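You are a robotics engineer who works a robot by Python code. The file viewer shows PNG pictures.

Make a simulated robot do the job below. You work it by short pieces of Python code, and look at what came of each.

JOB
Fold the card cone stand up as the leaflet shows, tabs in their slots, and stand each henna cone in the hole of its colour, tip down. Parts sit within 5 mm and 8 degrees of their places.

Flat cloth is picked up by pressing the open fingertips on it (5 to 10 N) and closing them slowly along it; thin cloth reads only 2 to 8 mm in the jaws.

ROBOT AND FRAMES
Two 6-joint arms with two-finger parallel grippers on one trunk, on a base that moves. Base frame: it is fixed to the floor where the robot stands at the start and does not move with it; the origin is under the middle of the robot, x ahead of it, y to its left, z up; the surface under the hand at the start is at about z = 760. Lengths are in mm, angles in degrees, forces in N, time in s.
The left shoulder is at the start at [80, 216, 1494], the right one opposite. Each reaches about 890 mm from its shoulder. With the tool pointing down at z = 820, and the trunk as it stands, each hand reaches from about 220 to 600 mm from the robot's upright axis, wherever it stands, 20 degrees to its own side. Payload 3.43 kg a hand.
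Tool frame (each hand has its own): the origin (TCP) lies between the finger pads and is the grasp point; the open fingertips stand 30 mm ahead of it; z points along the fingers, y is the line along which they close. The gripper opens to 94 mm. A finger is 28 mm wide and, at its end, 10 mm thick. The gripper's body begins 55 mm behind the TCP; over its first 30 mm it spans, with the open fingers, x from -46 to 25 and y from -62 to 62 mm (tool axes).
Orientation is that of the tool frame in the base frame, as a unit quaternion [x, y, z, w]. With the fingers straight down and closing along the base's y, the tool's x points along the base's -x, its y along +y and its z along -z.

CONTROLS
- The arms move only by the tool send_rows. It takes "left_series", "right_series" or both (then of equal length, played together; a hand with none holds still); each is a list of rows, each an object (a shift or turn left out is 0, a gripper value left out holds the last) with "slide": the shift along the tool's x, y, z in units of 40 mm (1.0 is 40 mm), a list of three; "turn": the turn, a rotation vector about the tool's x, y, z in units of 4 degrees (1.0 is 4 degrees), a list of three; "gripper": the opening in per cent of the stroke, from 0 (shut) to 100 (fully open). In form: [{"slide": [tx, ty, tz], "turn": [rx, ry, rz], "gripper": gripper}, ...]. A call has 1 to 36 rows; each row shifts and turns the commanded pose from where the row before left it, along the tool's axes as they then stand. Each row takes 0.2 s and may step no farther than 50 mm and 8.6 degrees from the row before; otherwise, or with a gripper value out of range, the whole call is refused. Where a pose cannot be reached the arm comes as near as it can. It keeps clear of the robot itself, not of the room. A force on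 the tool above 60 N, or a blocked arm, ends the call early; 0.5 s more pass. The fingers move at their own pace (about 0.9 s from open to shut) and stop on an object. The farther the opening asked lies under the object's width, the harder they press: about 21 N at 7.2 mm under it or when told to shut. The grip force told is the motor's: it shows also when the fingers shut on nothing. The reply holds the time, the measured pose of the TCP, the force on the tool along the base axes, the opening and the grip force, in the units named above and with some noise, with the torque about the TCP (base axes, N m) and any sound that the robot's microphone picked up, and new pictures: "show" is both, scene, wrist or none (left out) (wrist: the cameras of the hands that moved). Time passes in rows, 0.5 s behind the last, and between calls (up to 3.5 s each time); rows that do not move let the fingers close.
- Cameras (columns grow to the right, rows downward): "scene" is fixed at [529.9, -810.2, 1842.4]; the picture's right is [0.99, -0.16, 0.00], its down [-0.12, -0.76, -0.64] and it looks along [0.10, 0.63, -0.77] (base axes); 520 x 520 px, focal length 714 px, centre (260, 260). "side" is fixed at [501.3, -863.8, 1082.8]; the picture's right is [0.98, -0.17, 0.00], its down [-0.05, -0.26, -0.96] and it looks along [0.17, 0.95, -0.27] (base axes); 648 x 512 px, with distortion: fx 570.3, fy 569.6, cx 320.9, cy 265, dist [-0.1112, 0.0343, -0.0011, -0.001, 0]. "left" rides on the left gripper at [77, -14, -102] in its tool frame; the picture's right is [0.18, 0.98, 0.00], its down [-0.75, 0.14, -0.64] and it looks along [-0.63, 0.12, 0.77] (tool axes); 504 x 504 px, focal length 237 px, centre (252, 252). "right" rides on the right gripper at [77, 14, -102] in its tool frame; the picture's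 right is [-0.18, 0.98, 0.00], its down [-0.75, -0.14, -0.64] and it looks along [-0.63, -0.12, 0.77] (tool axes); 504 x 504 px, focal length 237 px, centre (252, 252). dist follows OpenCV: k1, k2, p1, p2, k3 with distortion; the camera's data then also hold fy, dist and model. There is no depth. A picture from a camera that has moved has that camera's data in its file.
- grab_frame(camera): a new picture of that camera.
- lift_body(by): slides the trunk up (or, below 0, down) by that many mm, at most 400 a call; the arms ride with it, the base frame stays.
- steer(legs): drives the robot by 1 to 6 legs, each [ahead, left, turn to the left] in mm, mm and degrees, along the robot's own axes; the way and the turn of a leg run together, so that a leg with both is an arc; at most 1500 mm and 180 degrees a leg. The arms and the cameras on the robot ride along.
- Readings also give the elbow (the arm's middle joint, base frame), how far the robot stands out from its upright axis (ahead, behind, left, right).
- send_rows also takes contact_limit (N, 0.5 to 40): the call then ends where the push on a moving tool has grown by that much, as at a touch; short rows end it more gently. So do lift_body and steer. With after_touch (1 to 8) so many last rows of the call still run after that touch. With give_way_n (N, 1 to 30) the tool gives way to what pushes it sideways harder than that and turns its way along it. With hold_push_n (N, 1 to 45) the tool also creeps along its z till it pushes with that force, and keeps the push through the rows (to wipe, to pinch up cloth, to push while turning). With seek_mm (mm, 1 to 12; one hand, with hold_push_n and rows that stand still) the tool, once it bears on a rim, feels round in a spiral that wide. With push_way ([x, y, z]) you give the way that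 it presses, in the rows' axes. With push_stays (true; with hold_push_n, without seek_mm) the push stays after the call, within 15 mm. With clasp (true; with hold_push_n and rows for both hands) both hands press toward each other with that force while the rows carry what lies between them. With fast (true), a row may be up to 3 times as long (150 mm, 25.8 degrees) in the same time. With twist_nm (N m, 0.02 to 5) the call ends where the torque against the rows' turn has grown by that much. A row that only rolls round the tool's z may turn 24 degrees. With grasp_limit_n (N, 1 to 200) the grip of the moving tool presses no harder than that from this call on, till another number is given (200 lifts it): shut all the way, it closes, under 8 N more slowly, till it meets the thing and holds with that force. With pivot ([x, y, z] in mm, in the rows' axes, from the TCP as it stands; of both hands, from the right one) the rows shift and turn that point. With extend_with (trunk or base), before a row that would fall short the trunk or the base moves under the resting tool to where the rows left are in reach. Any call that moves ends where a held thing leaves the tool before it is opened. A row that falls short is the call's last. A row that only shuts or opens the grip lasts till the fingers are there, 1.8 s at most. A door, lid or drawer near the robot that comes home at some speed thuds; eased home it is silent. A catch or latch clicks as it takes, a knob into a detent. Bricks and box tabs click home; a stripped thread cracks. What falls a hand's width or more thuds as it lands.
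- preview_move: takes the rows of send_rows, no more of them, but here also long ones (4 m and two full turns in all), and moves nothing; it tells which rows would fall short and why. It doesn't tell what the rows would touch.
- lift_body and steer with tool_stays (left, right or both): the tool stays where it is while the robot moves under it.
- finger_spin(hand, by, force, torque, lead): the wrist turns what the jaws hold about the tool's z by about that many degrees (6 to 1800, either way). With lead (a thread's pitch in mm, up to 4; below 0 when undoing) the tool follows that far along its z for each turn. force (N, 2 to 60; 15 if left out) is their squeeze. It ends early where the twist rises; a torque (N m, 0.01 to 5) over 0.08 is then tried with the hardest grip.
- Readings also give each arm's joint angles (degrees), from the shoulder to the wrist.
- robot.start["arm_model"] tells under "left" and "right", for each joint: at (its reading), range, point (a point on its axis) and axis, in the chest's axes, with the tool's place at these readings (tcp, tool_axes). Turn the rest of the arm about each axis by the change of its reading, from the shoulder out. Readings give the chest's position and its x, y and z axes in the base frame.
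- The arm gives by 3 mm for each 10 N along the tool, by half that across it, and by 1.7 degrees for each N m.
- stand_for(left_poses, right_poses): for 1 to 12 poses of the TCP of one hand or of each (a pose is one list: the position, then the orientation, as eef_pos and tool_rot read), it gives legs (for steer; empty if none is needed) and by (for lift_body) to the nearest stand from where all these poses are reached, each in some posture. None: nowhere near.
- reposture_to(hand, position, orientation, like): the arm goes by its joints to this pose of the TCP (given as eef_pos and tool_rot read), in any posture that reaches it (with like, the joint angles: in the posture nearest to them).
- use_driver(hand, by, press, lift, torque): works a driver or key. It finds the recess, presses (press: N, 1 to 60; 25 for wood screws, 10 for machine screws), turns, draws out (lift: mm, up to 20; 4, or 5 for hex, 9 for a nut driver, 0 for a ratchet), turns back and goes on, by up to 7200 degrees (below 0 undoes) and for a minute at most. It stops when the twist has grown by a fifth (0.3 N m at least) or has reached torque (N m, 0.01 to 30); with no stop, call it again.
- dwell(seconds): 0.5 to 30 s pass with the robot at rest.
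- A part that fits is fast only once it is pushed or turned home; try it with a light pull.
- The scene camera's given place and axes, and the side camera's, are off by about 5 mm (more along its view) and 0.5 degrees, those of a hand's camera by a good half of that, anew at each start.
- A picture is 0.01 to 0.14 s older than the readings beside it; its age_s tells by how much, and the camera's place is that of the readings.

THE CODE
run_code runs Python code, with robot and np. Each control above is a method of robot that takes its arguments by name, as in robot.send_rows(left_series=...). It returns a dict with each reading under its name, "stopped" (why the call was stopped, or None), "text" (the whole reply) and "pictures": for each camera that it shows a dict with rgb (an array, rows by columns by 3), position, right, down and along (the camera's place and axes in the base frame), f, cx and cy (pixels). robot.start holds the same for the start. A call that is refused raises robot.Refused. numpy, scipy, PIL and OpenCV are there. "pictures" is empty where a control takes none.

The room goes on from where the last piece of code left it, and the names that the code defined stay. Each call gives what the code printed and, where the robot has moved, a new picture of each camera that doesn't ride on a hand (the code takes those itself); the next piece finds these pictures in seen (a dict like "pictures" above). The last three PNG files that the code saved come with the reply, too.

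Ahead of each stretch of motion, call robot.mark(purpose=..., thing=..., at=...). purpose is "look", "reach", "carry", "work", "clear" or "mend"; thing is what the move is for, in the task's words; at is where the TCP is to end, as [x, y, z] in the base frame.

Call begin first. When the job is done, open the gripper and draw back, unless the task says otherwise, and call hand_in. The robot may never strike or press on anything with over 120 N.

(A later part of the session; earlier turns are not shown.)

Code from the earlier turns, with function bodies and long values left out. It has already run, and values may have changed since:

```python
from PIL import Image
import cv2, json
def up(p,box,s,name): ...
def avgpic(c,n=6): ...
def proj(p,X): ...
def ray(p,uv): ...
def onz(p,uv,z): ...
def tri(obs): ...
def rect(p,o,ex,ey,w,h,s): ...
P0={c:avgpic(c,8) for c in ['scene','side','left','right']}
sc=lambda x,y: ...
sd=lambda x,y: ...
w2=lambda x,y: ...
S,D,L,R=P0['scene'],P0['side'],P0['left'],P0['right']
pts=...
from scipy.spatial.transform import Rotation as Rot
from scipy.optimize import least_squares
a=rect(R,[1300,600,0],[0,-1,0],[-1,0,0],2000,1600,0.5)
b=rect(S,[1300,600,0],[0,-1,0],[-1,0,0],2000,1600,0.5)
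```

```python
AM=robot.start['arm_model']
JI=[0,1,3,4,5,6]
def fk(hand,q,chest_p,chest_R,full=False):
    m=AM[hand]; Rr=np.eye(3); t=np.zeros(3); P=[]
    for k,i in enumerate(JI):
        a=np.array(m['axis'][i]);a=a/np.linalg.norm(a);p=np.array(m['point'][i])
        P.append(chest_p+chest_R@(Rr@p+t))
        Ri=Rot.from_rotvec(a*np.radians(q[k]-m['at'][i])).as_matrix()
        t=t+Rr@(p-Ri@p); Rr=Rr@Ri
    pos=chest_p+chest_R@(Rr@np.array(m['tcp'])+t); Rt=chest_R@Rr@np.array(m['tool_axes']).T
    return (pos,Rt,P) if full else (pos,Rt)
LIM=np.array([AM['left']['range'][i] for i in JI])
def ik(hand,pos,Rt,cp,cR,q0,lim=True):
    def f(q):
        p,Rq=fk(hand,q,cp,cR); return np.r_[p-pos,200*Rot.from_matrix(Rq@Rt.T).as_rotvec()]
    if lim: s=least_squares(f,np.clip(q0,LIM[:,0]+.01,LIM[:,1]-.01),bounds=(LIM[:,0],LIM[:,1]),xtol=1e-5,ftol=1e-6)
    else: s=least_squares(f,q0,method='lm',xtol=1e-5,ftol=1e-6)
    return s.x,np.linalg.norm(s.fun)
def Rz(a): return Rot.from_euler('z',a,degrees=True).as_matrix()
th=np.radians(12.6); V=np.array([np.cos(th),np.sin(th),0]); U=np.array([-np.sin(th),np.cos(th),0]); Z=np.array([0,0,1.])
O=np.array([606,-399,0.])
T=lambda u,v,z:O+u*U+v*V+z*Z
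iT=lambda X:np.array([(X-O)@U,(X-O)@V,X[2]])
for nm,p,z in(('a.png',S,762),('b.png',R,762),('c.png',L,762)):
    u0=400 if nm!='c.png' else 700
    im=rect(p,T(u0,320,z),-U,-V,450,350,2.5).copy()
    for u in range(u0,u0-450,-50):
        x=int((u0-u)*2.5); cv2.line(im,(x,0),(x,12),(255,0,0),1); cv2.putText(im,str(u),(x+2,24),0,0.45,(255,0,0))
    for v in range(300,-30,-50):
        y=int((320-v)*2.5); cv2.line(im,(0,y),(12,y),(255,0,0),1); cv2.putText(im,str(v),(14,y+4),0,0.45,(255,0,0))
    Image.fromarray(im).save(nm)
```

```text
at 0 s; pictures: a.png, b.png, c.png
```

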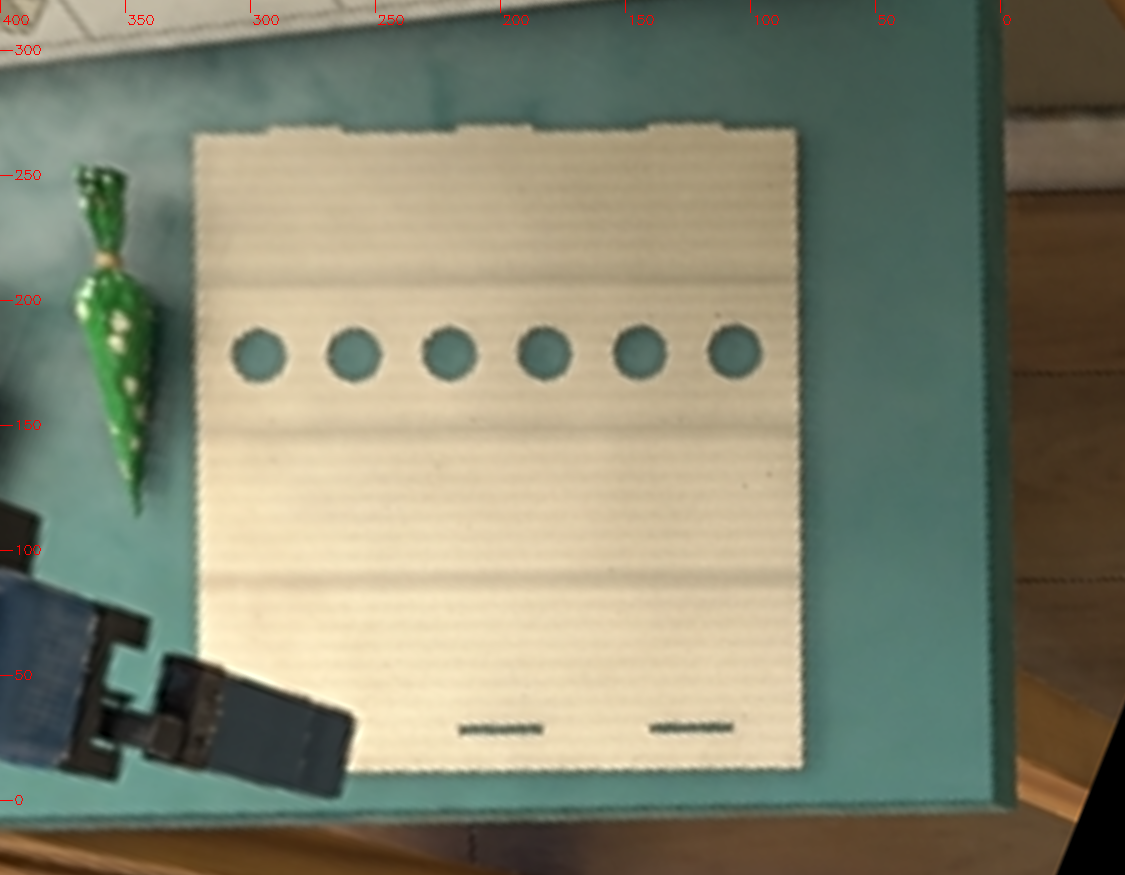

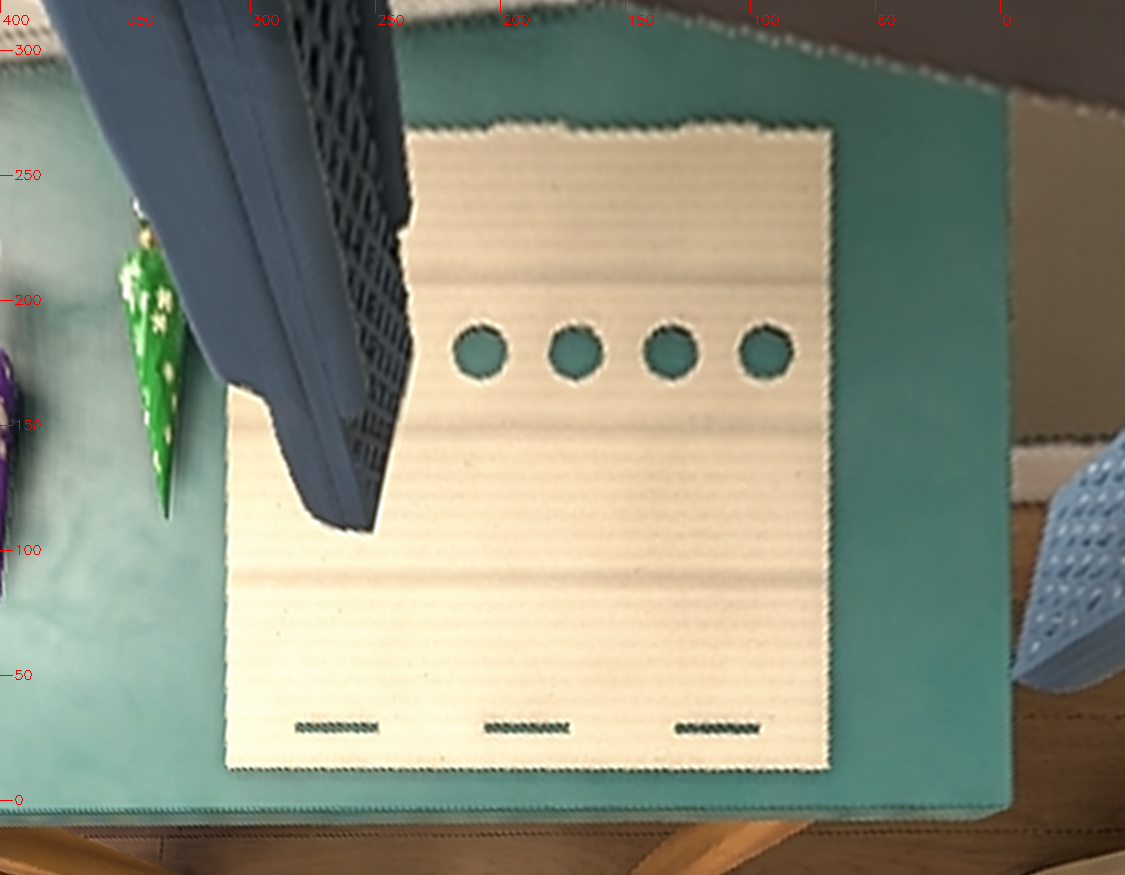

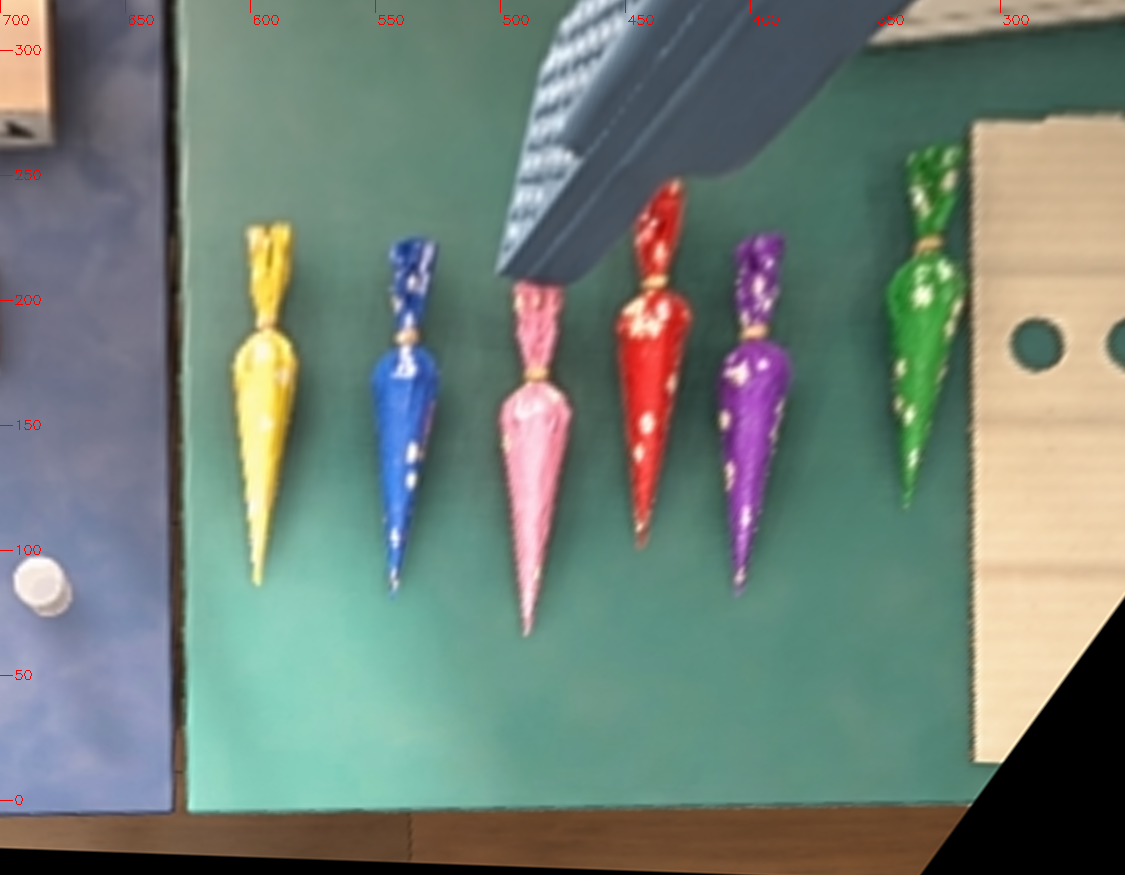

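```python
dvec=lambda a:np.cos(np.radians(a))*V+np.sin(np.radians(a))*Z
def frame(x,z):
    z=np.asarray(z,float);z=z/np.linalg.norm(z);x=np.asarray(x,float);x=x-z*(x@z);x=x/np.linalg.norm(x);return np.c_[x,np.cross(z,x),z]
def foldpose(a1,a2,a3,sg=-1,u=-39,v1=88.5,z1=761,g=30):
    p=T(u,v1,z1)+60*dvec(a1)+60*dvec(a1+a2)+g*dvec(a1+a2+a3)
    return p,frame(sg*dvec(a1+a2+a3),U)
path=[(0,0,0),(45,0,0),(90,0,0),(90,45,0),(90,90,0),(90,90,45),(90,90,95)]
def leftpose(u,tilt=50):
    t=np.radians(tilt); z=-U*np.sin(t)-Z*np.cos(t); x=-U*np.cos(t)+Z*np.sin(t)
    Rr=frame(x,z); return T(u,52,762)+14*x-30*z,Rr
def chest(ur,vr,hd,zc): return T(ur,vr,zc),Rz(12.6+hd)
res=[]
for ur in (100,170,240):
  for vr in (-340,-420):
    for hd in (0,-12.6):
      for zc in (1200,1350):
        cp,cR=chest(ur,vr,hd,zc)
        for sg in (-1,1):
          for q5,q6 in ((-90,-90),(90,90),(90,-90),(-90,90)):
            p,Rr=foldpose(*path[0],sg)
            q,e=ik('right',p,Rr,cp,cR,np.array([10,30,70,q5,q6,0.]),lim=False)
            if e>1: continue
            q=(q+180)%360-180
            qs=[q]
            for a in path[1:]:
                p,Rr=foldpose(*a,sg); q,e=ik('right',p,Rr,cp,cR,q,lim=False); qs.append(q)
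                if e>1:break
            if e>1: continue
            qs=np.array(qs); mid=(qs[:,5].max()+qs[:,5].min())/2; qs[:,5]-=360*np.round(mid/360)
            mg=min((qs-LIM[:,0]).min(),(LIM[:,1]-qs).min())
            if mg>-5: res.append((round(mg,1),ur,vr,hd,zc,sg,tuple(qs[0].round()),tuple(qs[-1].round())))
for r in sorted(set(res),reverse=True)[:40]: print(r[:6],np.array(r[6]),np.array(r[7]))
```

```text
(np.float64(-1.3), 100, -340, 0, 1200, 1) [  14.   36.   29.   84. -103.  154.] [  24.   -6.   94.   89. -114.  -97.]
(np.float64(-1.3), 100, -340, 0, 1200, -1) [ 14.  36.  29. -96. 103. 154.] [ 24.  -6.  94. -91. 114. -97.]
at 0 s; pictures: none, as the robot has not moved
```

```python
res=[]
for ur in (50,80,110):
  for vr in (-330,-380,-430):
    for hd in (0,15):
      for zc in (1200,1280,1350):
        cp,cR=chest(ur,vr,hd,zc)
        q=np.array([10,40,40,80,-100,150.]);qs=[]
        for a in path:
            p,Rr=foldpose(*a,1); q,e=ik('right',p,Rr,cp,cR,q,lim=False); qs.append(q)
            if e>1:break
        if e>1: continue
        qs=np.array(qs)
        mg=np.minimum((qs-LIM[:,0]).min(0),(LIM[:,1]-qs).min(0))
        ql=[]
        for u in (297,196):
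            q,e=ik('left',*leftpose(u),cp,cR,np.array([0,0,90,50,-90,-90.]),lim=False); ql.append(q.round())
        res.append((round(mg.min(),1),ur,vr,hd,zc,qs[0].round(),qs[-1].round(),ql))
for r in sorted(res,key=lambda r:-r[0])[:25]: print(*r)
```

```text
7.5 50 -330 0 1200 [  9.  29.  42.  87. -99. 160.] [  16.  -10.   98.   90. -106.  -97.] [array([  34.,    3.,  109.,   55., -129., -274.]), array([  19.,   -4.,  117.,   55., -118., -263.])]
1.6 50 -380 15 1200 [  27.   30.   41.   86. -102.  160.] [  36.   -9.   97.   89. -111.  -97.] [array([  10.,   16.,   91.,   53., -120.,   88.]), array([  -3.,   12.,   98.,   54., -111.,   98.])]
1.5 80 -330 0 1200 [  12.   31.   39.   86. -102.  159.] [  21.   -8.   97.   89. -111.  -97.] [array([  30.,    0.,  112.,   56., -126., -270.]), array([  13.,   -5.,  118.,   55., -114., -260.])]
-3.5 50 -330 15 1200 [  29.   18.   59.   87. -103.  167.] [  40.  -16.  103.   89. -115.  -98.] [array([  13.,   10.,  101.,   55., -124.,   89.]), array([  -1.,    4.,  108.,   55., -114.,   99.])]
-4.0 80 -380 15 1200 [  31.   32.   37.   84. -105.  158.] [  41.   -7.   95.   89. -116.  -97.] [array([   6.,   15.,   94.,   54., -118.,   91.]), array([  -7.,   11.,   99.,   53., -109.,  101.])]
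-4.0 110 -330 0 1200 [  16.   33.   34.   84. -105.  157.] [  26.   -6.   95.   89. -116.  -97.] [array([  25.,   -2.,  114.,   56., -123., -267.]), array([   8.,   -6.,  119.,   54., -110., -257.])]
-9.0 110 -380 15 1200 [  34.   35.   30.   82. -107.  154.] [  46.   -5.   93.   89. -121.  -97.] [array([   2.,   13.,   96.,   54., -115.,   94.]), array([ -11.,   10.,  100.,   53., -106.,  103.])]
-9.8 80 -330 15 1200 [  32.   20.   57.   86. -107.  166.] [  46.  -14.  102.   89. -121.  -97.] [array([   9.,    8.,  103.,   55., -121.,   92.]), array([  -6.,    3.,  109.,   54., -111.,  102.])]
-15.3 110 -330 15 1200 [  36.   22.   54.   84. -110.  164.] [  51.  -11.   99.   89. -126.  -97.] [array([   5.,    6.,  105.,   55., -118.,   95.]), array([ -11.,    3.,  109.,   53., -107.,  104.])]
at 0 s; pictures: none, as the robot has not moved
```

```python
def state(n=8):
    rs=[robot.grab_frame(camera='side') for _ in range(n)]
    o={}
    for h in('left','right'):
        o[h]=(np.mean([r[h+'_eef_pos'] for r in rs],0),Rot.from_quat([r[h+'_tool_rot'] for r in rs]).mean().as_matrix())
        o[h+'_q']=np.mean([r[h+'_joint angles'] for r in rs],0)[JI]
        o[h+'_F']=np.mean([r[h+'_wrist_force'] for r in rs],0); o[h+'_M']=np.mean([r[h+'_wrist_torque'] for r in rs],0)
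        o[h+'_open']=np.mean([r[h+'_opening'] for r in rs]); o[h+'_sd']=np.std([r[h+'_eef_pos'] for r in rs],0)
        o[h+'_Fsd']=np.std([r[h+'_wrist_force'] for r in rs],0)
    o['cp']=np.mean([r['chest position'] for r in rs],0); o['cR']=np.array(rs[-1]['chest axes']).T; o['t']=rs[-1]['t']
    o['base']=np.mean([r['robot x, y, heading'] for r in rs],0)
    return o
s0=state(12)
for k,v in s0.items(): print(k,v)
def leftpose(u,v,tilt=50,yaw=10,z0=762):
    t=np.radians(tilt); a=-U*np.cos(np.radians(yaw))+V*np.sin(np.radians(yaw))
    z=a*np.sin(t)-Z*np.cos(t); x=a*np.cos(t)+Z*np.sin(t)
    return T(u,v,z0)+14*x-30*z,frame(x,z)
for ur,vr,zc in((65,-330,1200),(65,-340,1200),(65,-320,1215),(55,-330,1200)):
    cp,cR=chest(ur,vr,0,zc); print(ur,vr,zc)
    q=np.array([10,40,40,80,-100,150.])
    for a in path:
        q,e=ik('right',*foldpose(*a,1,u=-38),cp,cR,q,lim=False); print('  R',a,q.round(),round(e,1),iT(fk('right',q,cp,cR,True)[2][2]).round())
    q,e=ik('right',*foldpose(90,90,90,1,u=68),cp,cR,q,lim=False); print('  Rback',q.round())
    for u,v,yaw in((180,90,10),(75,90,10),(192,58,10),(192,58,15)):
        q,e=ik('left',*leftpose(u,v,50,yaw),cp,cR,np.array([0,0,90,50,-90,90.]),lim=False); print('  L',u,v,yaw,q.round(),iT(fk('left',q,cp,cR,True)[2][2]).round())
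```

```text
Traceback (most recent call last):
  File "code8", line 14, in <module>
    s0=state(12)
  File "code8", line 6, in state
    o[h]=(np.mean([r[h+'_eef_pos'] for r in rs],0),Rot.from_quat([r[h+'_tool_rot'] for r in rs]).mean().as_matrix())
                   ~^^^^^^^^^^^^^^
KeyError: 'left_eef_pos'
at 0 s; pictures: none, as the robot has not moved
```

```python
r=robot.grab_frame(camera='left'); print(r.keys(), r['text'])
for i in range(5): print(robot.grab_frame(camera='left')['pictures']['left']['position'],robot.grab_frame(camera='right')['pictures']['right']['position'])
r=robot.preview_move(left_series=[{'slide':[0,0,0.5],'turn':[0,2,0]}]); print(r)
```

```text
dict_keys(['stopped', 'text', 'taken', 'pictures']) taken
[ 494.2  231.2 1181.1] [ 484.5 -219.5 1124.6]
[ 494.2  231.2 1181.1] [ 484.5 -219.5 1124.6]
[ 494.2  231.2 1181.1] [ 484.5 -219.5 1124.6]
[ 494.2  231.2 1181.1] [ 484.5 -219.5 1124.6]
[ 494.2  231.2 1181.1] [ 484.5 -219.5 1124.6]
{'stopped': None, 'text': 'left hand would fall short: row 1 (row 1: joint 5 at its end (1 is at the shoulder); short by 14.0 mm and 6.0 degrees; no clear posture reaches the last pose from here; it does with the base 0.0 mm ahead and -100.0 to the left; it does with the tool turned by [15.0, 0.0, -2.0] degrees about the base axes; with extend_with the robot looks for a place from which the rows are in reach)', 'left hand would fall short': 'row 1 (row 1: joint 5 at its end (1 is at the shoulder); short by 14.0 mm and 6.0 degrees; no clear posture reaches the last pose from here; it does with the base 0.0 mm ahead and -100.0 to the left; it does with the tool turned by [15.0, 0.0, -2.0] degrees about the base axes; with extend_with the robot looks for a place from which the rows are in reach)', 'pictures': {}}
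at 0 s; pictures: scene, side
```

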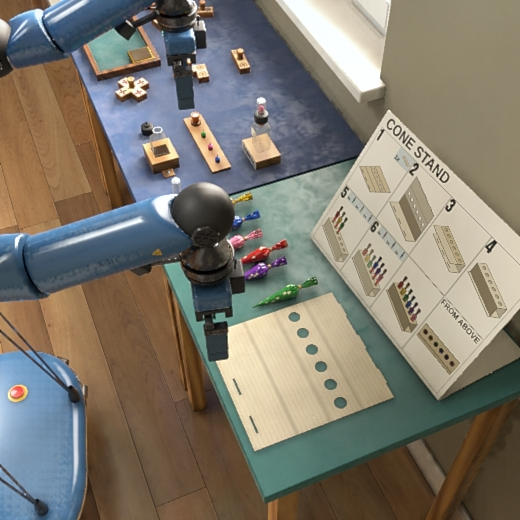

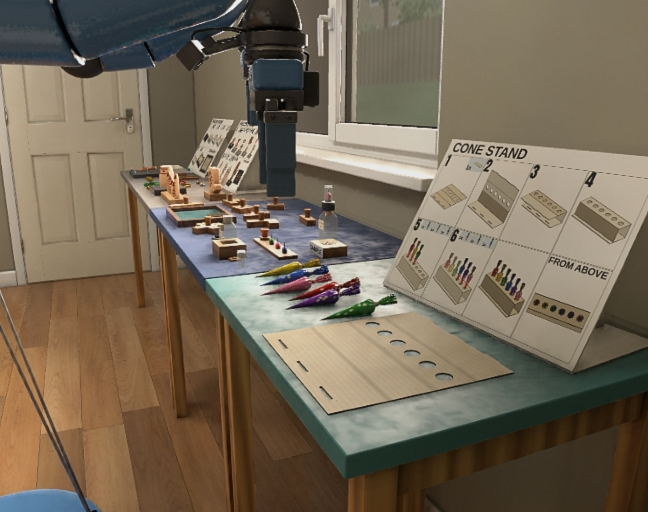

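```python
def rd(r):
    o={}
    for h in('left','right'):
        o[h]=(np.array(r[h+'_eef_pos'],float),Rot.from_quat(r[h+'_tool_rot']).as_matrix())
        o[h+'_q']=np.array(r[h+'_joint angles'],float)[JI]
    o['cp']=np.array(r['chest position'],float); o['cR']=np.array(r['chest axes'],float).T
    return o
def leftpose(u,v,tilt=50,yaw=10,z0=762):
    t=np.radians(tilt); a=-U*np.cos(np.radians(yaw))+V*np.sin(np.radians(yaw))
    z=a*np.sin(t)-Z*np.cos(t); x=a*np.cos(t)+Z*np.sin(t)
    return T(u,v,z0)+14*x-30*z,frame(x,z)
for ur,vr,zc in((65,-330,1200),(65,-345,1200),(65,-320,1215)):
    cp,cR=chest(ur,vr,0,zc); print(ur,vr,zc)
    q=np.array([10,40,40,80,-100,150.])
    for a in path:
        q,e=ik('right',*foldpose(*a,1,u=-38),cp,cR,q,lim=False); print('  R',a,q.round(),round(e,1),iT(fk('right',q,cp,cR,True)[2][2]).round())
    q,e=ik('right',*foldpose(90,90,90,1,u=68),cp,cR,q,lim=False); print('  Rback',q.round())
    for u,v,yaw in((180,90,10),(75,90,10),(192,58,10),(192,58,15)):
        q,e=ik('left',*leftpose(u,v,50,yaw),cp,cR,np.array([0,0,90,50,-90,90.]),lim=False); print('  L',u,v,yaw,q.round(),iT(fk('left',q,cp,cR,True)[2][2]).round())
```

```text
65 -330 1200
  R (0, 0, 0) [  11.   30.   41.   86. -100.  160.] 0.0 [-190.  -43.  903.]
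  R (45, 0, 0) [  12.   16.   82.   92. -102.  143.] 0.0 [-178. -118.  862.]
  R (90, 0, 0) [  15.    0.  109.   95. -104.  110.] 0.0 [-161. -212.  838.]
  R (90, 45, 0) [  19.  -10.  115.   95. -108.   61.] 0.0 [-142. -275.  837.]
  R (90, 90, 0) [  20.  -14.  108.   91. -110.    3.] 0.0 [-132. -301.  840.]
  R (90, 90, 45) [  20.  -13.  102.   90. -110.  -45.] 0.0 [-136. -291.  839.]
  R (90, 90, 95) [  18.   -9.   97.   89. -108.  -97.] 0.0 [-144. -270.  836.]
  Rback [ -3. -12. 100.  90. -87. -92.]
  L 180 90 10 [  12.   -4.  117.   53. -106.  106.] [ 283. -240.  836.]
  L 75 90 10 [ -7.  -5. 118.  47. -92. 118.] [ 280. -245.  836.]
  L 192 58 10 [  16.   -9.  121.   54. -109.  104.] [ 276. -267.  836.]
  L 192 58 15 [  16.  -11.  123.   52. -105.  107.] [ 271. -282.  837.]
65 -345 1200
  R (0, 0, 0) [ 10.  35.  31.  86. -99. 156.] 0.0 [-193.  -32.  923.]
  R (45, 0, 0) [  11.   18.   78.   91. -101.  142.] 0.0 [-180. -119.  868.]
  R (90, 0, 0) [  15.    3.  107.   95. -104.  110.] 0.0 [-164. -213.  840.]
  R (90, 45, 0) [  18.   -8.  113.   95. -107.   61.] 0.0 [-147. -276.  836.]
  R (90, 90, 0) [  19.  -12.  106.   91. -109.    4.] 0.0 [-138. -303.  838.]
  R (90, 90, 45) [  19.  -10.  100.   90. -109.  -45.] 0.0 [-141. -293.  837.]
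  R (90, 90, 95) [  17.   -7.   95.   90. -107.  -96.] 0.0 [-149. -271.  836.]
  Rback [ -3.  -9.  98.  90. -87. -92.]
  L 180 90 10 [  12.   -2.  114.   53. -105.  107.] [ 286. -241.  837.]
  L 75 90 10 [ -7.  -3. 115.  47. -93. 118.] [ 278. -245.  836.]
  L 192 58 10 [  15.   -6.  119.   53. -108.  105.] [ 280. -268.  836.]
  L 192 58 15 [  15.   -9.  121.   52. -104.  107.] [ 276. -283.  836.]
65 -320 1215
  R (0, 0, 0) [  11.   29.   39.   86. -100.  157.] 0.0 [-190.  -36.  916.]
  R (45, 0, 0) [  12.   14.   81.   91. -102.  141.] 0.0 [-177. -118.  873.]
  R (90, 0, 0) [  16.   -2.  109.   95. -105.  108.] 0.0 [-158. -214.  852.]
  R (90, 45, 0) [  19.  -12.  114.   94. -109.   58.] 0.0 [-138. -276.  853.]
  R (90, 90, 0) [  21.  -16.  106.   90. -111.    0.] 0.0 [-128. -298.  856.]
  R (90, 90, 45) [  20.  -14.  101.   89. -110.  -48.] 0.0 [-133. -288.  854.]
  R (90, 90, 95) [  19.  -10.   96.   89. -109. -100.] 0.0 [-142. -266.  852.]
  Rback [ -3. -13.  98.  90. -87. -95.]
  L 180 90 10 [  13.   -6.  116.   52. -105.  104.] [ 280. -243.  851.]
  L 75 90 10 [ -7.  -7. 117.  47. -90. 116.] [ 282. -249.  851.]
  L 192 58 10 [  17.  -11.  120.   53. -107.  101.] [ 272. -270.  852.]
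  L 192 58 15 [  17.  -13.  122.   52. -104.  104.] [ 267. -285.  854.]
at 0 s; pictures: none, as the robot has not moved
```

```python
def leg(r,tx,ty,th_):
    x,y,h=r['robot x, y, heading']; dh=th_-h; d=np.array([tx-x,ty-y,0.])
    a=np.radians(dh)/2; k=1 if abs(a)<1e-6 else a/np.sin(a)
    b=Rz(-h-dh/2)@d*k; return [float(b[0]),float(b[1]),float(dh)]
def show(r):
    for k in ('stopped','t','sound','sounds'): 
        if r.get(k) is not None: print(k,r[k])
    o=rd(r)
    for h in('left','right'):
        F=np.array(r[h+'_wrist_force']);M=np.array(r[h+'_wrist_torque'])
        print(h,'uvz',iT(o[h][0]).round(1),'z_ax',np.array([o[h][1][:,2]@a for a in(U,V,Z)]).round(3),'F uvz',np.array([F@U,F@V,F[2]]).round(1),'M',np.array([M@U,M@V,M[2]]).round(2),'open',r[h+'_opening'],'grip',r[h+'_grip_force'],'q',o[h+'_q'].round())
    known=set(robot.start.keys())
    for k in r:
        if k not in known: print(' ',k,':',r[k])
    print('chest',iT(o['cp']).round(1))
tp=T(65,-330,0)
robot.mark(purpose='reach',thing='card',at=[float(x) for x in leftpose(180,90)[0]])
lg=leg(robot.start,tp[0],tp[1],12.6); print(lg)
r=robot.steer(legs=[lg]); show(r); print(r['robot x, y, heading'],r['stands out']); last=r
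P1={c:avgpic(c,4) for c in ['left','right']}
up(P1['left'],(0,0,504,504),2,'a.png'); up(P1['right'],(0,0,504,504),2,'b.png')
```

```text
[224.30842928530936, -433.402304091923, 12.6]
t 3.1
left uvz [ 308.5  244.  1079.2] z_ax [-0. -0. -1.] F uvz [-0.3  0.6 -0.5] M [-0.02  0.03  0.  ] open 94.1 grip 0.1 q [   4.   26.   90.    0. -115.   -4.]
right uvz [-169.8  233.2 1023.8] z_ax [-0. -0. -1.] F uvz [-0.2 -0.4  0.5] M [ 0.01 -0.01  0.04] open 94.0 grip 0.1 q [   2.   22.   85.    0. -107.   -2.]
chest [  64.1 -327.4 1494.2]
[273.1, -407.0, 12.6] [617.0, 396.0, 374.0, 361.0]
at 3 s; pictures: scene, side, a.png, b.png
```

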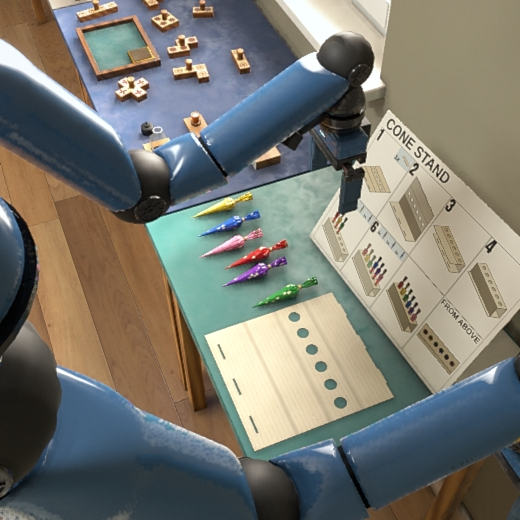

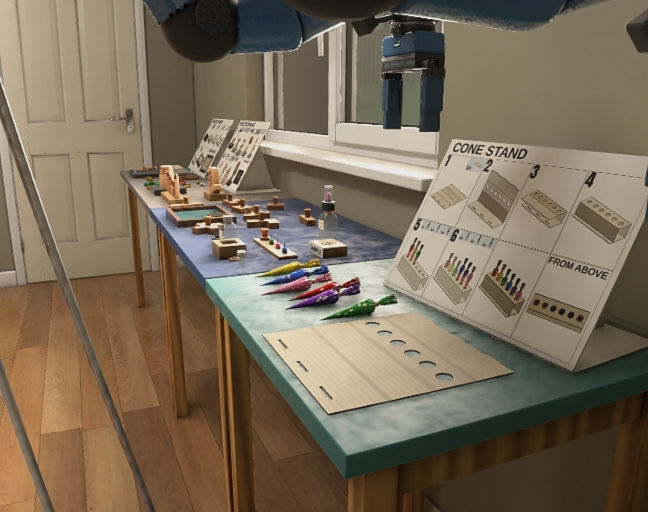

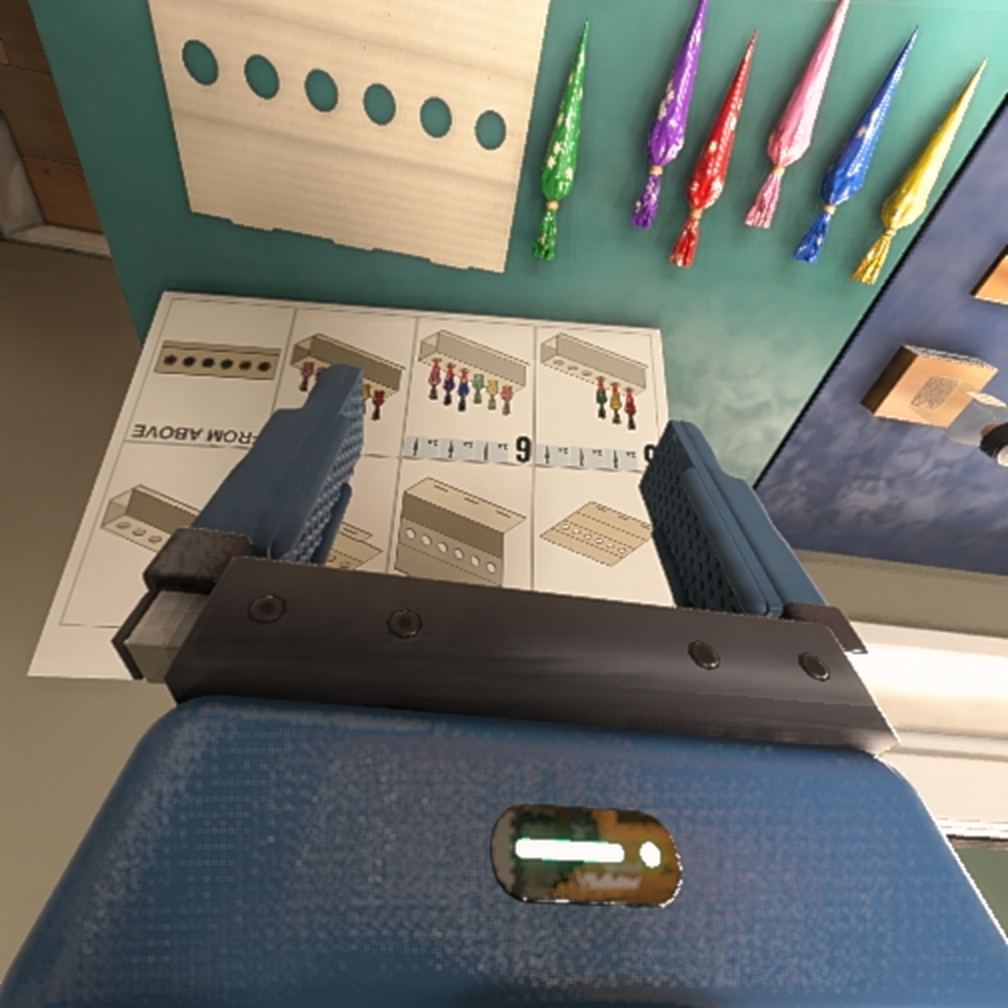

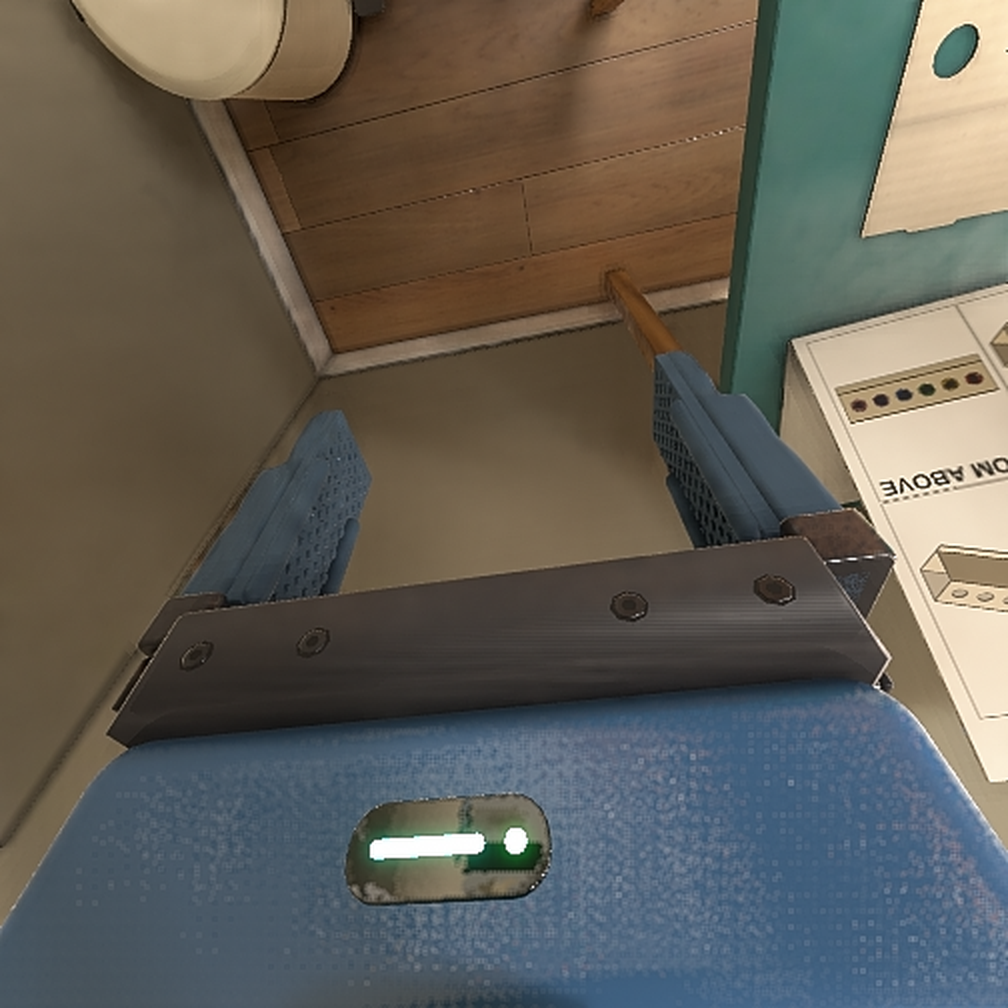

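```python
from scipy.spatial.transform import Slerp
def rows_from(p0,R0,poses,grips=None):
    rows=[]
    for i,(p,Rr) in enumerate(poses):
        row={'slide':[float(x) for x in R0.T@(p-p0)/40],'turn':[float(x) for x in np.degrees(Rot.from_matrix(R0.T@Rr).as_rotvec())/4]}
        if grips is not None and grips[i] is not None: row['gripper']=float(np.clip(grips[i]/0.94,0,100))
        rows.append(row); p0,R0=p,Rr
    return rows
def sprof(n,a=0.25):
    t=(np.arange(n)+0.5)/n; w=np.minimum(1,np.minimum(t,1-t)/a); return np.cumsum(w)/w.sum()
def lin(A,B,n):
    sl=Slerp([0,1],Rot.from_matrix([A[1],B[1]]))
    return [(A[0]+(B[0]-A[0])*s,sl(min(s,1)).as_matrix()) for s in sprof(n)]
def mx(rows): return max(np.linalg.norm(r['slide'])*40 for r in rows),max(np.linalg.norm(r['turn'])*4 for r in rows)
def campose(h,p=None):
    p=p or robot.grab_frame(camera=h)['pictures'][h]
    s=-1 if h=='left' else 1
    al=np.array([-77,-14*s,94.]);al=np.array([-0.6312,-0.1178*s,0.7666]);ri=np.array([-0.1835*s,0.983,0]);ri/=np.linalg.norm(ri);al-=ri*(al@ri);al/=np.linalg.norm(al)
    Rc=np.c_[ri,np.cross(al,ri),al]; Rw=np.c_[p['right'],p['down'],p['along']]
    Rt=Rot.from_matrix(Rw@Rc.T).as_matrix()
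    return p['position']-Rt@np.array([77,14*s,-102.]),Rt
o=rd(last)
for h in('left','right'):
    print(h,iT(o[h][0]),iT(campose(h)[0]),iT(fk(h,o[h+'_q'],o['cp'],o['cR'])[0]))
CMD={h:((o[h][0]+fk(h,o[h+'_q'],o['cp'],o['cR'])[0])/2,frame(-V,-Z)) for h in('left','right')}
DZ=294
pl,Rl=leftpose(180,90); tl=(pl+Z*(DZ+25),Rl)
pr,Rr_=foldpose(0,0,0,1,u=-92); tr=(pr+Z*DZ,Rr_)
def jpath(h,o,tgt,q0,n):
    q1,e=ik(h,*tgt,o['cp'],o['cR'],np.array(q0,float)); print(h,q1.round(),e)
    qa,_=ik(h,*CMD[h],o['cp'],o['cR'],o[h+'_q'],lim=False)
    return [fk(h,qa+(q1-qa)*s,o['cp'],o['cR']) for s in sprof(n,0.15)]
n=27
PL=jpath('left',o,tl,[12,-4,117,53,-106,106],n); PR=jpath('right',o,tr,[14,30,41,86,-103,160],n)
rl=rows_from(*CMD['left'],PL,[60]*n); rr=rows_from(*CMD['right'],PR,[36]*n)
print(mx(rl),mx(rr))
for a,b in zip(PL[::3],PR[::3]): print(iT(a[0]).round(),iT(b[0]).round())
print(robot.preview_move(left_series=rl,right_series=rr)['text'])
```

```text
left [ 308.51  243.97 1079.2 ] [ 309.24  242.6  1078.15] [ 310.41  244.35 1079.14]
right [-169.76  233.18 1023.8 ] [-170.31  232.98 1023.11] [-170.29  234.37 1023.64]
left [  13.   -3.  120.   54. -109.  110.] 4.238283237384577e-11
right [  17.   33.   34.   84. -105.  157.] 2.801687931714023e-12
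(np.float64(10.5982991689671), np.float64(4.899598792842159)) (np.float64(9.319466012982053), np.float64(8.715121159418175))
[ 309.  243. 1079.] [-169.  234. 1023.]
[ 300.  233. 1073.] [-156.  231. 1010.]
[ 286.  216. 1067.] [-134.  226.  995.]
[ 270.  197. 1064.] [-115.  221.  990.]
[ 255.  177. 1066.] [-98. 218. 992.]
[ 239.  156. 1072.] [ -86.  218. 1002.]
[ 223.  134. 1081.] [ -81.  221. 1016.]
[ 208.  111. 1094.] [ -82.  228. 1035.]
[ 196.   92. 1108.] [ -90.  237. 1052.]
every row is in reach
at 3 s; pictures: scene, side
```

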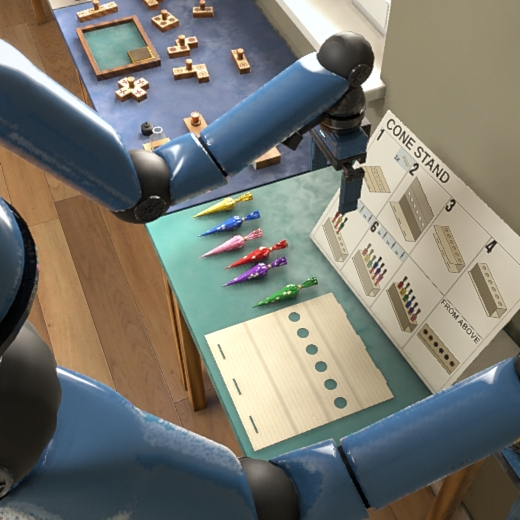

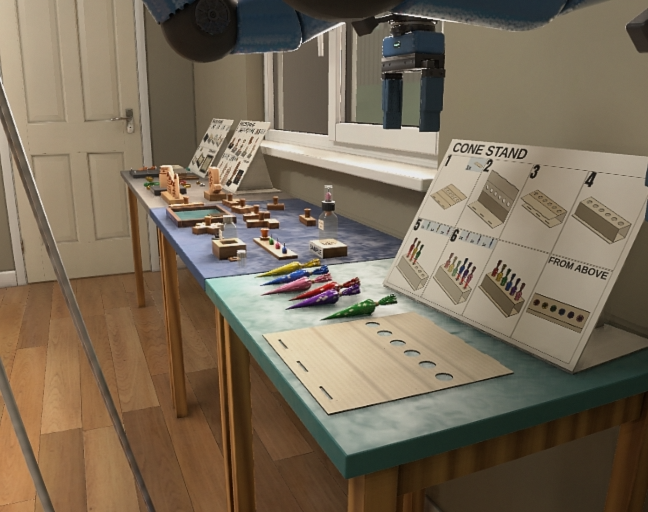

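```python
n=29
PL=jpath('left',o,tl,[12,-4,117,53,-106,106],n); PR=jpath('right',o,tr,[14,30,41,86,-103,160],n)
rl=rows_from(*CMD['left'],PL,[60]*n); rr=rows_from(*CMD['right'],PR,[36]*n)
print(mx(rl),mx(rr))
robot.mark(purpose='reach',thing='card',at=[float(x) for x in pl])
r=robot.send_rows(left_series=rl,right_series=rr); show(r); last=r
CMD={'left':PL[-1],'right':PR[-1]}
def cmp(r):
    o=rd(r)
    for h in('left','right'):
        c=campose(h); f=fk(h,o[h+'_q'],o['cp'],o['cR'])
        print(h,'cmd',iT(CMD[h][0]).round(1),'read',(iT(o[h][0])-iT(CMD[h][0])).round(1),'cam',(iT(c[0])-iT(CMD[h][0])).round(1),'fk',(iT(f[0])-iT(CMD[h][0])).round(1),'rot',np.degrees(Rot.from_matrix(CMD[h][1].T@c[1]).as_rotvec()).round(2))
cmp(r)
P2={c:avgpic(c,4) for c in ['left','right']}
up(P2['left'],(0,0,504,504),2,'a.png'); up(P2['right'],(0,0,504,504),2,'b.png')
```

```text
left [  13.   -3.  120.   54. -109.  110.] 4.238283237384577e-11
right [  17.   33.   34.   84. -105.  157.] 2.801687931714023e-12
(np.float64(9.918992950236566), np.float64(4.556640423171937)) (np.float64(8.835018456445901), np.float64(8.105515025318008))
t 9.4
left uvz [ 191.8   89.  1110.4] z_ax [-0.75  0.13 -0.64] F uvz [-0.  -0.4  0.7] M [ 0.01 -0.03  0.06] open 59.9 grip 0.1 q [  13.   -3.  120.   54. -109.  110.]
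right uvz [ -94.8  241.3 1053.4] z_ax [ 1.   -0.01  0.  ] F uvz [ 0.2  1.  -0.5] M [ 0.04  0.02 -0.03] open 36.0 grip 0.1 q [  17.   33.   34.   83. -105.  156.]
  left joints allow a turn about the tool's z of : [280.0, -60.0]
  right joints allow a turn about the tool's z of : [10.0, -320.0]
chest [  61.  -326.1 1494.9]
left cmd [ 193.8   87.6 1111. ] read [-2.   1.4 -0.6] cam [-2.1  1.5 -0.3] fk [-1.4  1.2  0.4] rot [-0.03 -0.16  0.18]
right cmd [ -92.   238.5 1055. ] read [-2.8  2.8 -1.6] cam [-2.4  2.  -1.6] fk [-2.6  1.5 -0.1] rot [-0.02 -0.24  0.07]
at 9 s; pictures: scene, side, a.png, b.png
```

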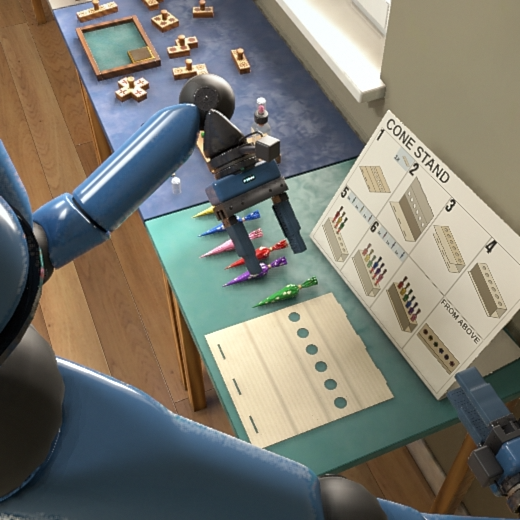

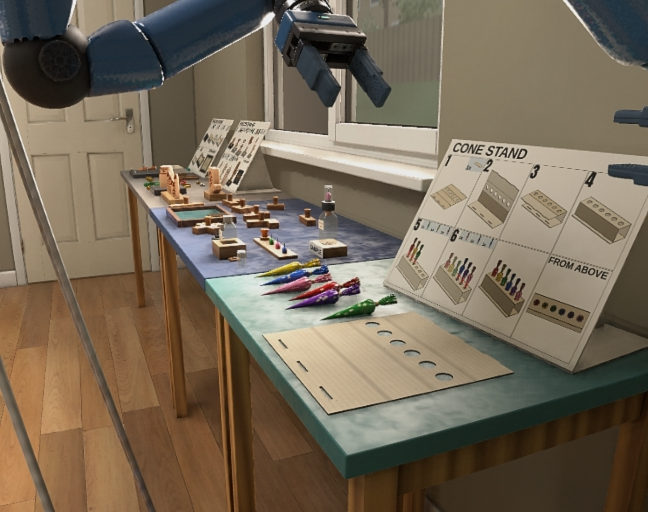

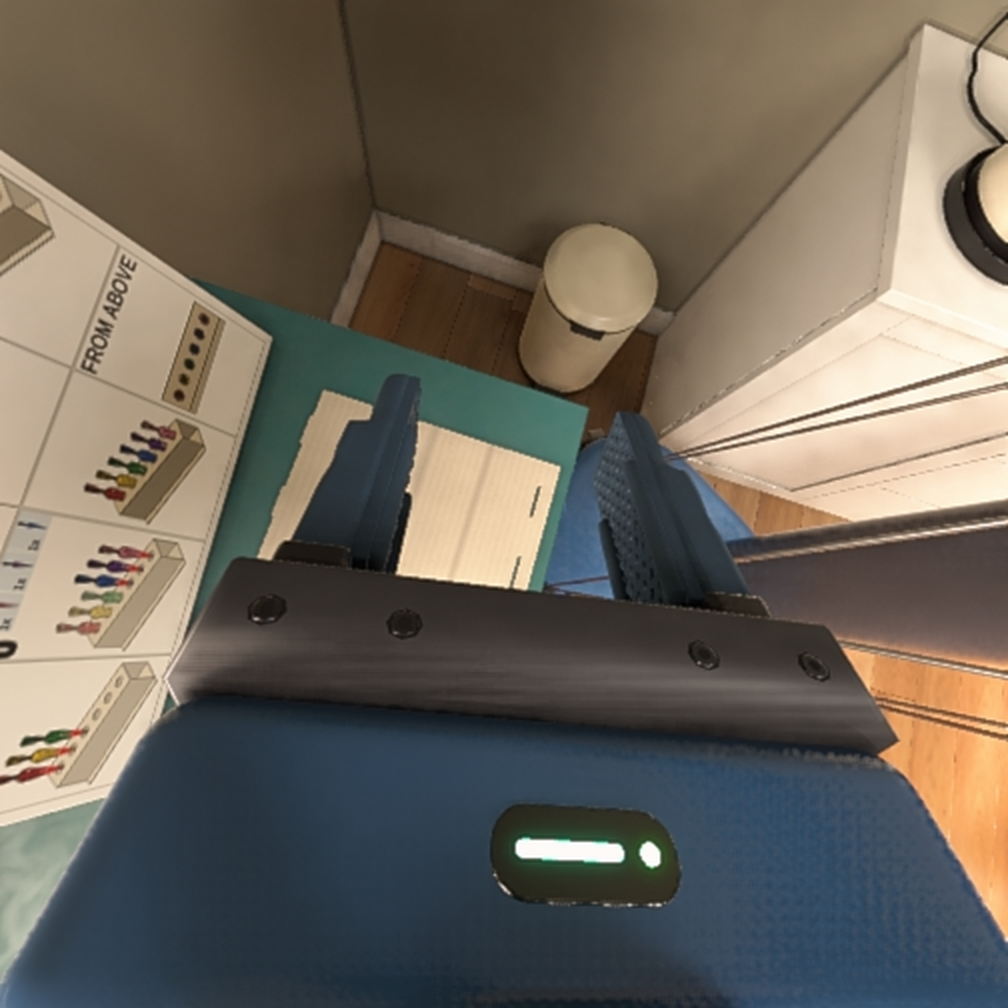

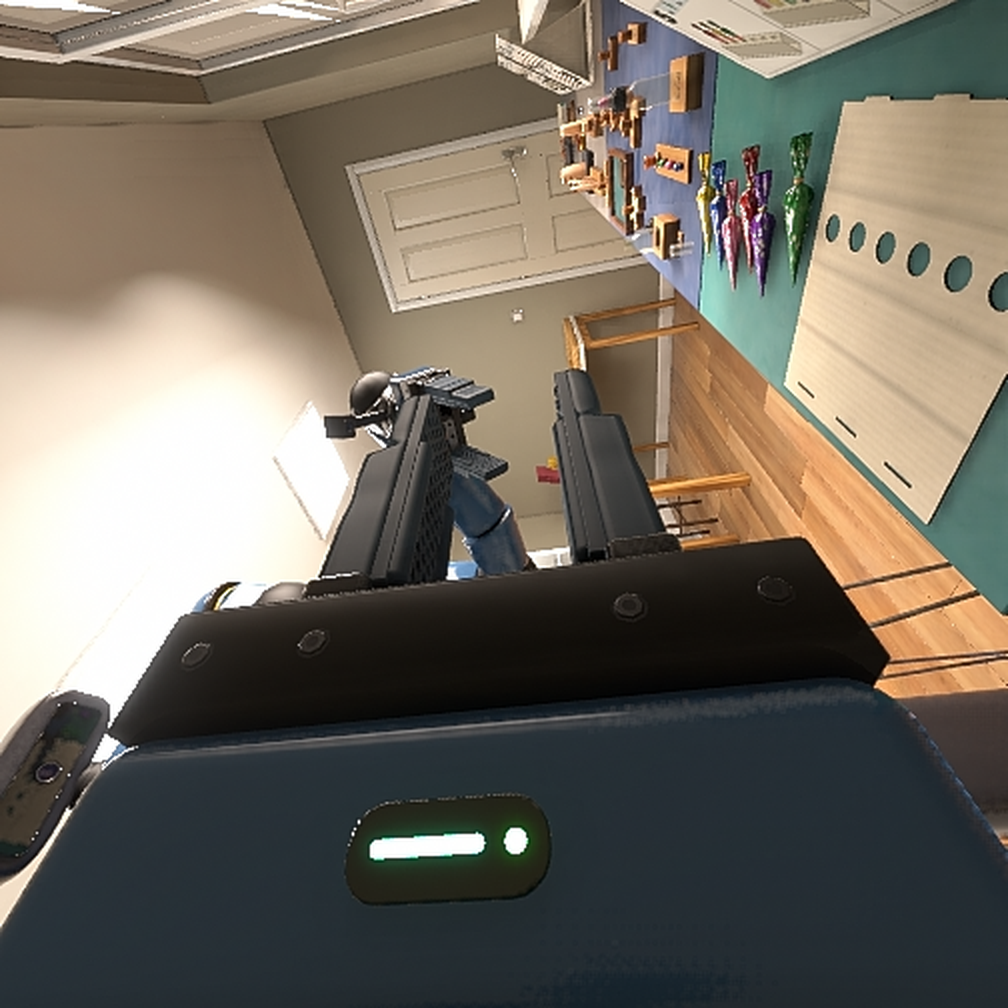

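```python
from scipy import ndimage as ndi
views={'S':P0['scene'],'D':P0['side'],'L0':P0['left'],'R0':P0['right'],'L1':P1['left'],'R1':P1['right'],'L2':P2['left'],'R2':P2['right']}
def grid(im,u0,v0,s,step=50):
    im=im.copy();h,w=im.shape[:2]
    for u in range(int(u0//step*step),int(u0-w/s),-step):
        x=int((u0-u)*s); cv2.line(im,(x,0),(x,10),(255,0,0),1); cv2.putText(im,str(u),(x+2,22),0,0.45,(255,0,0))
    for v in range(int(v0//step*step),int(v0-h/s),-step):
        y=int((v0-v)*s); cv2.line(im,(0,y),(10,y),(255,0,0),1); cv2.putText(im,str(v),(12,y+4),0,0.45,(255,0,0))
    return im
def blobs(p,z=762,u0=340,v0=300,w=300,h=310,s=3):
    im=rect(p,T(u0,v0,z),-U,-V,w,h,s).astype(float)
    k=im[...,0]-im[...,1]*0.0
    card=(im[...,0]>im[...,1]*0.97)&(im[...,0]>110)&(im[...,0]>im[...,2]*1.05)
    lab,n=ndi.label(~card); out=[]
    for i in range(1,n+1):
        yy,xx=np.nonzero(lab==i); a=len(xx)/s/s; du=np.ptp(xx)/s; dv=np.ptp(yy)/s
        if 250<a<520 and 17<du<30 and 17<dv<27: out.append(('h',u0-xx.mean()/s,v0-yy.mean()/s,a))
        elif 50<a<200 and 28<du<42 and dv<7: out.append(('s',u0-xx.mean()/s,v0-yy.mean()/s,a))
    return out
hn=94+38*np.arange(6); sn=113+76*np.arange(3)
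OBS=[]
for k,p in views.items():
    b=blobs(p); print(k,[(t,round(u,1),round(v,1),int(a)) for t,u,v,a in b])
    for t,u,v,a in b:
        ref=hn if t=='h' else sn; i=int(np.argmin(abs(ref+5-u)))
        OBS.append((k,t,i,proj(p,T(u,v,762))))
ims=[grid(rect(views[k],T(340,300,762),-U,-V,360,320,1.6),340,300,1.6) for k in('L1','R1','L2','R2')]
Image.fromarray(np.vstack([np.hstack(ims[:2]),np.hstack(ims[2:])])).save('a.png')
```

```text
S [('h', np.float64(106.3), np.float64(179.5), 344), ('h', np.float64(144.2), np.float64(179.2), 337), ('h', np.float64(182.3), np.float64(178.8), 331), ('h', np.float64(220.1), np.float64(178.5), 321), ('h', np.float64(258.2), np.float64(178.0), 320), ('h', np.float64(296.3), np.float64(177.8), 314), ('s', np.float64(123.5), np.float64(29.0), 59)]
D [('s', np.float64(274.7), np.float64(31.0), 68), ('s', np.float64(197.4), np.float64(30.9), 82), ('s', np.float64(120.6), np.float64(31.2), 77)]
L0 [('h', np.float64(208.3), np.float64(182.8), 322), ('h', np.float64(246.9), np.float64(182.6), 315), ('h', np.float64(285.2), np.float64(182.2), 312)]
R0 [('h', np.float64(93.7), np.float64(179.3), 352), ('h', np.float64(208.0), np.float64(179.3), 337), ('h', np.float64(131.8), np.float64(179.3), 345), ('h', np.float64(169.9), np.float64(179.1), 340), ('s', np.float64(265.4), np.float64(28.9), 107), ('s', np.float64(189.4), np.float64(28.8), 105), ('s', np.float64(113.2), np.float64(28.7), 99)]
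L1 [('h', np.float64(136.8), np.float64(181.4), 348), ('h', np.float64(98.8), np.float64(181.5), 353), ('h', np.float64(174.8), np.float64(181.2), 338), ('h', np.float64(212.8), np.float64(181.0), 328), ('h', np.float64(288.6), np.float64(180.7), 324), ('h', np.float64(250.7), np.float64(180.8), 330)]
R1 [('h', np.float64(94.2), np.float64(179.2), 362)]
L2 []
R2 [('h', np.float64(139.1), np.float64(178.4), 372), ('h', np.float64(177.7), np.float64(178.2), 366), ('h', np.float64(254.8), np.float64(177.6), 355), ('h', np.float64(216.3), np.float64(177.8), 358), ('h', np.float64(293.8), np.float64(177.3), 341), ('s', np.float64(120.0), np.float64(26.2), 89), ('s', np.float64(196.5), np.float64(25.6), 79), ('s', np.float64(273.4), np.float64(25.0), 54)]
at 9 s; pictures: a.png
```

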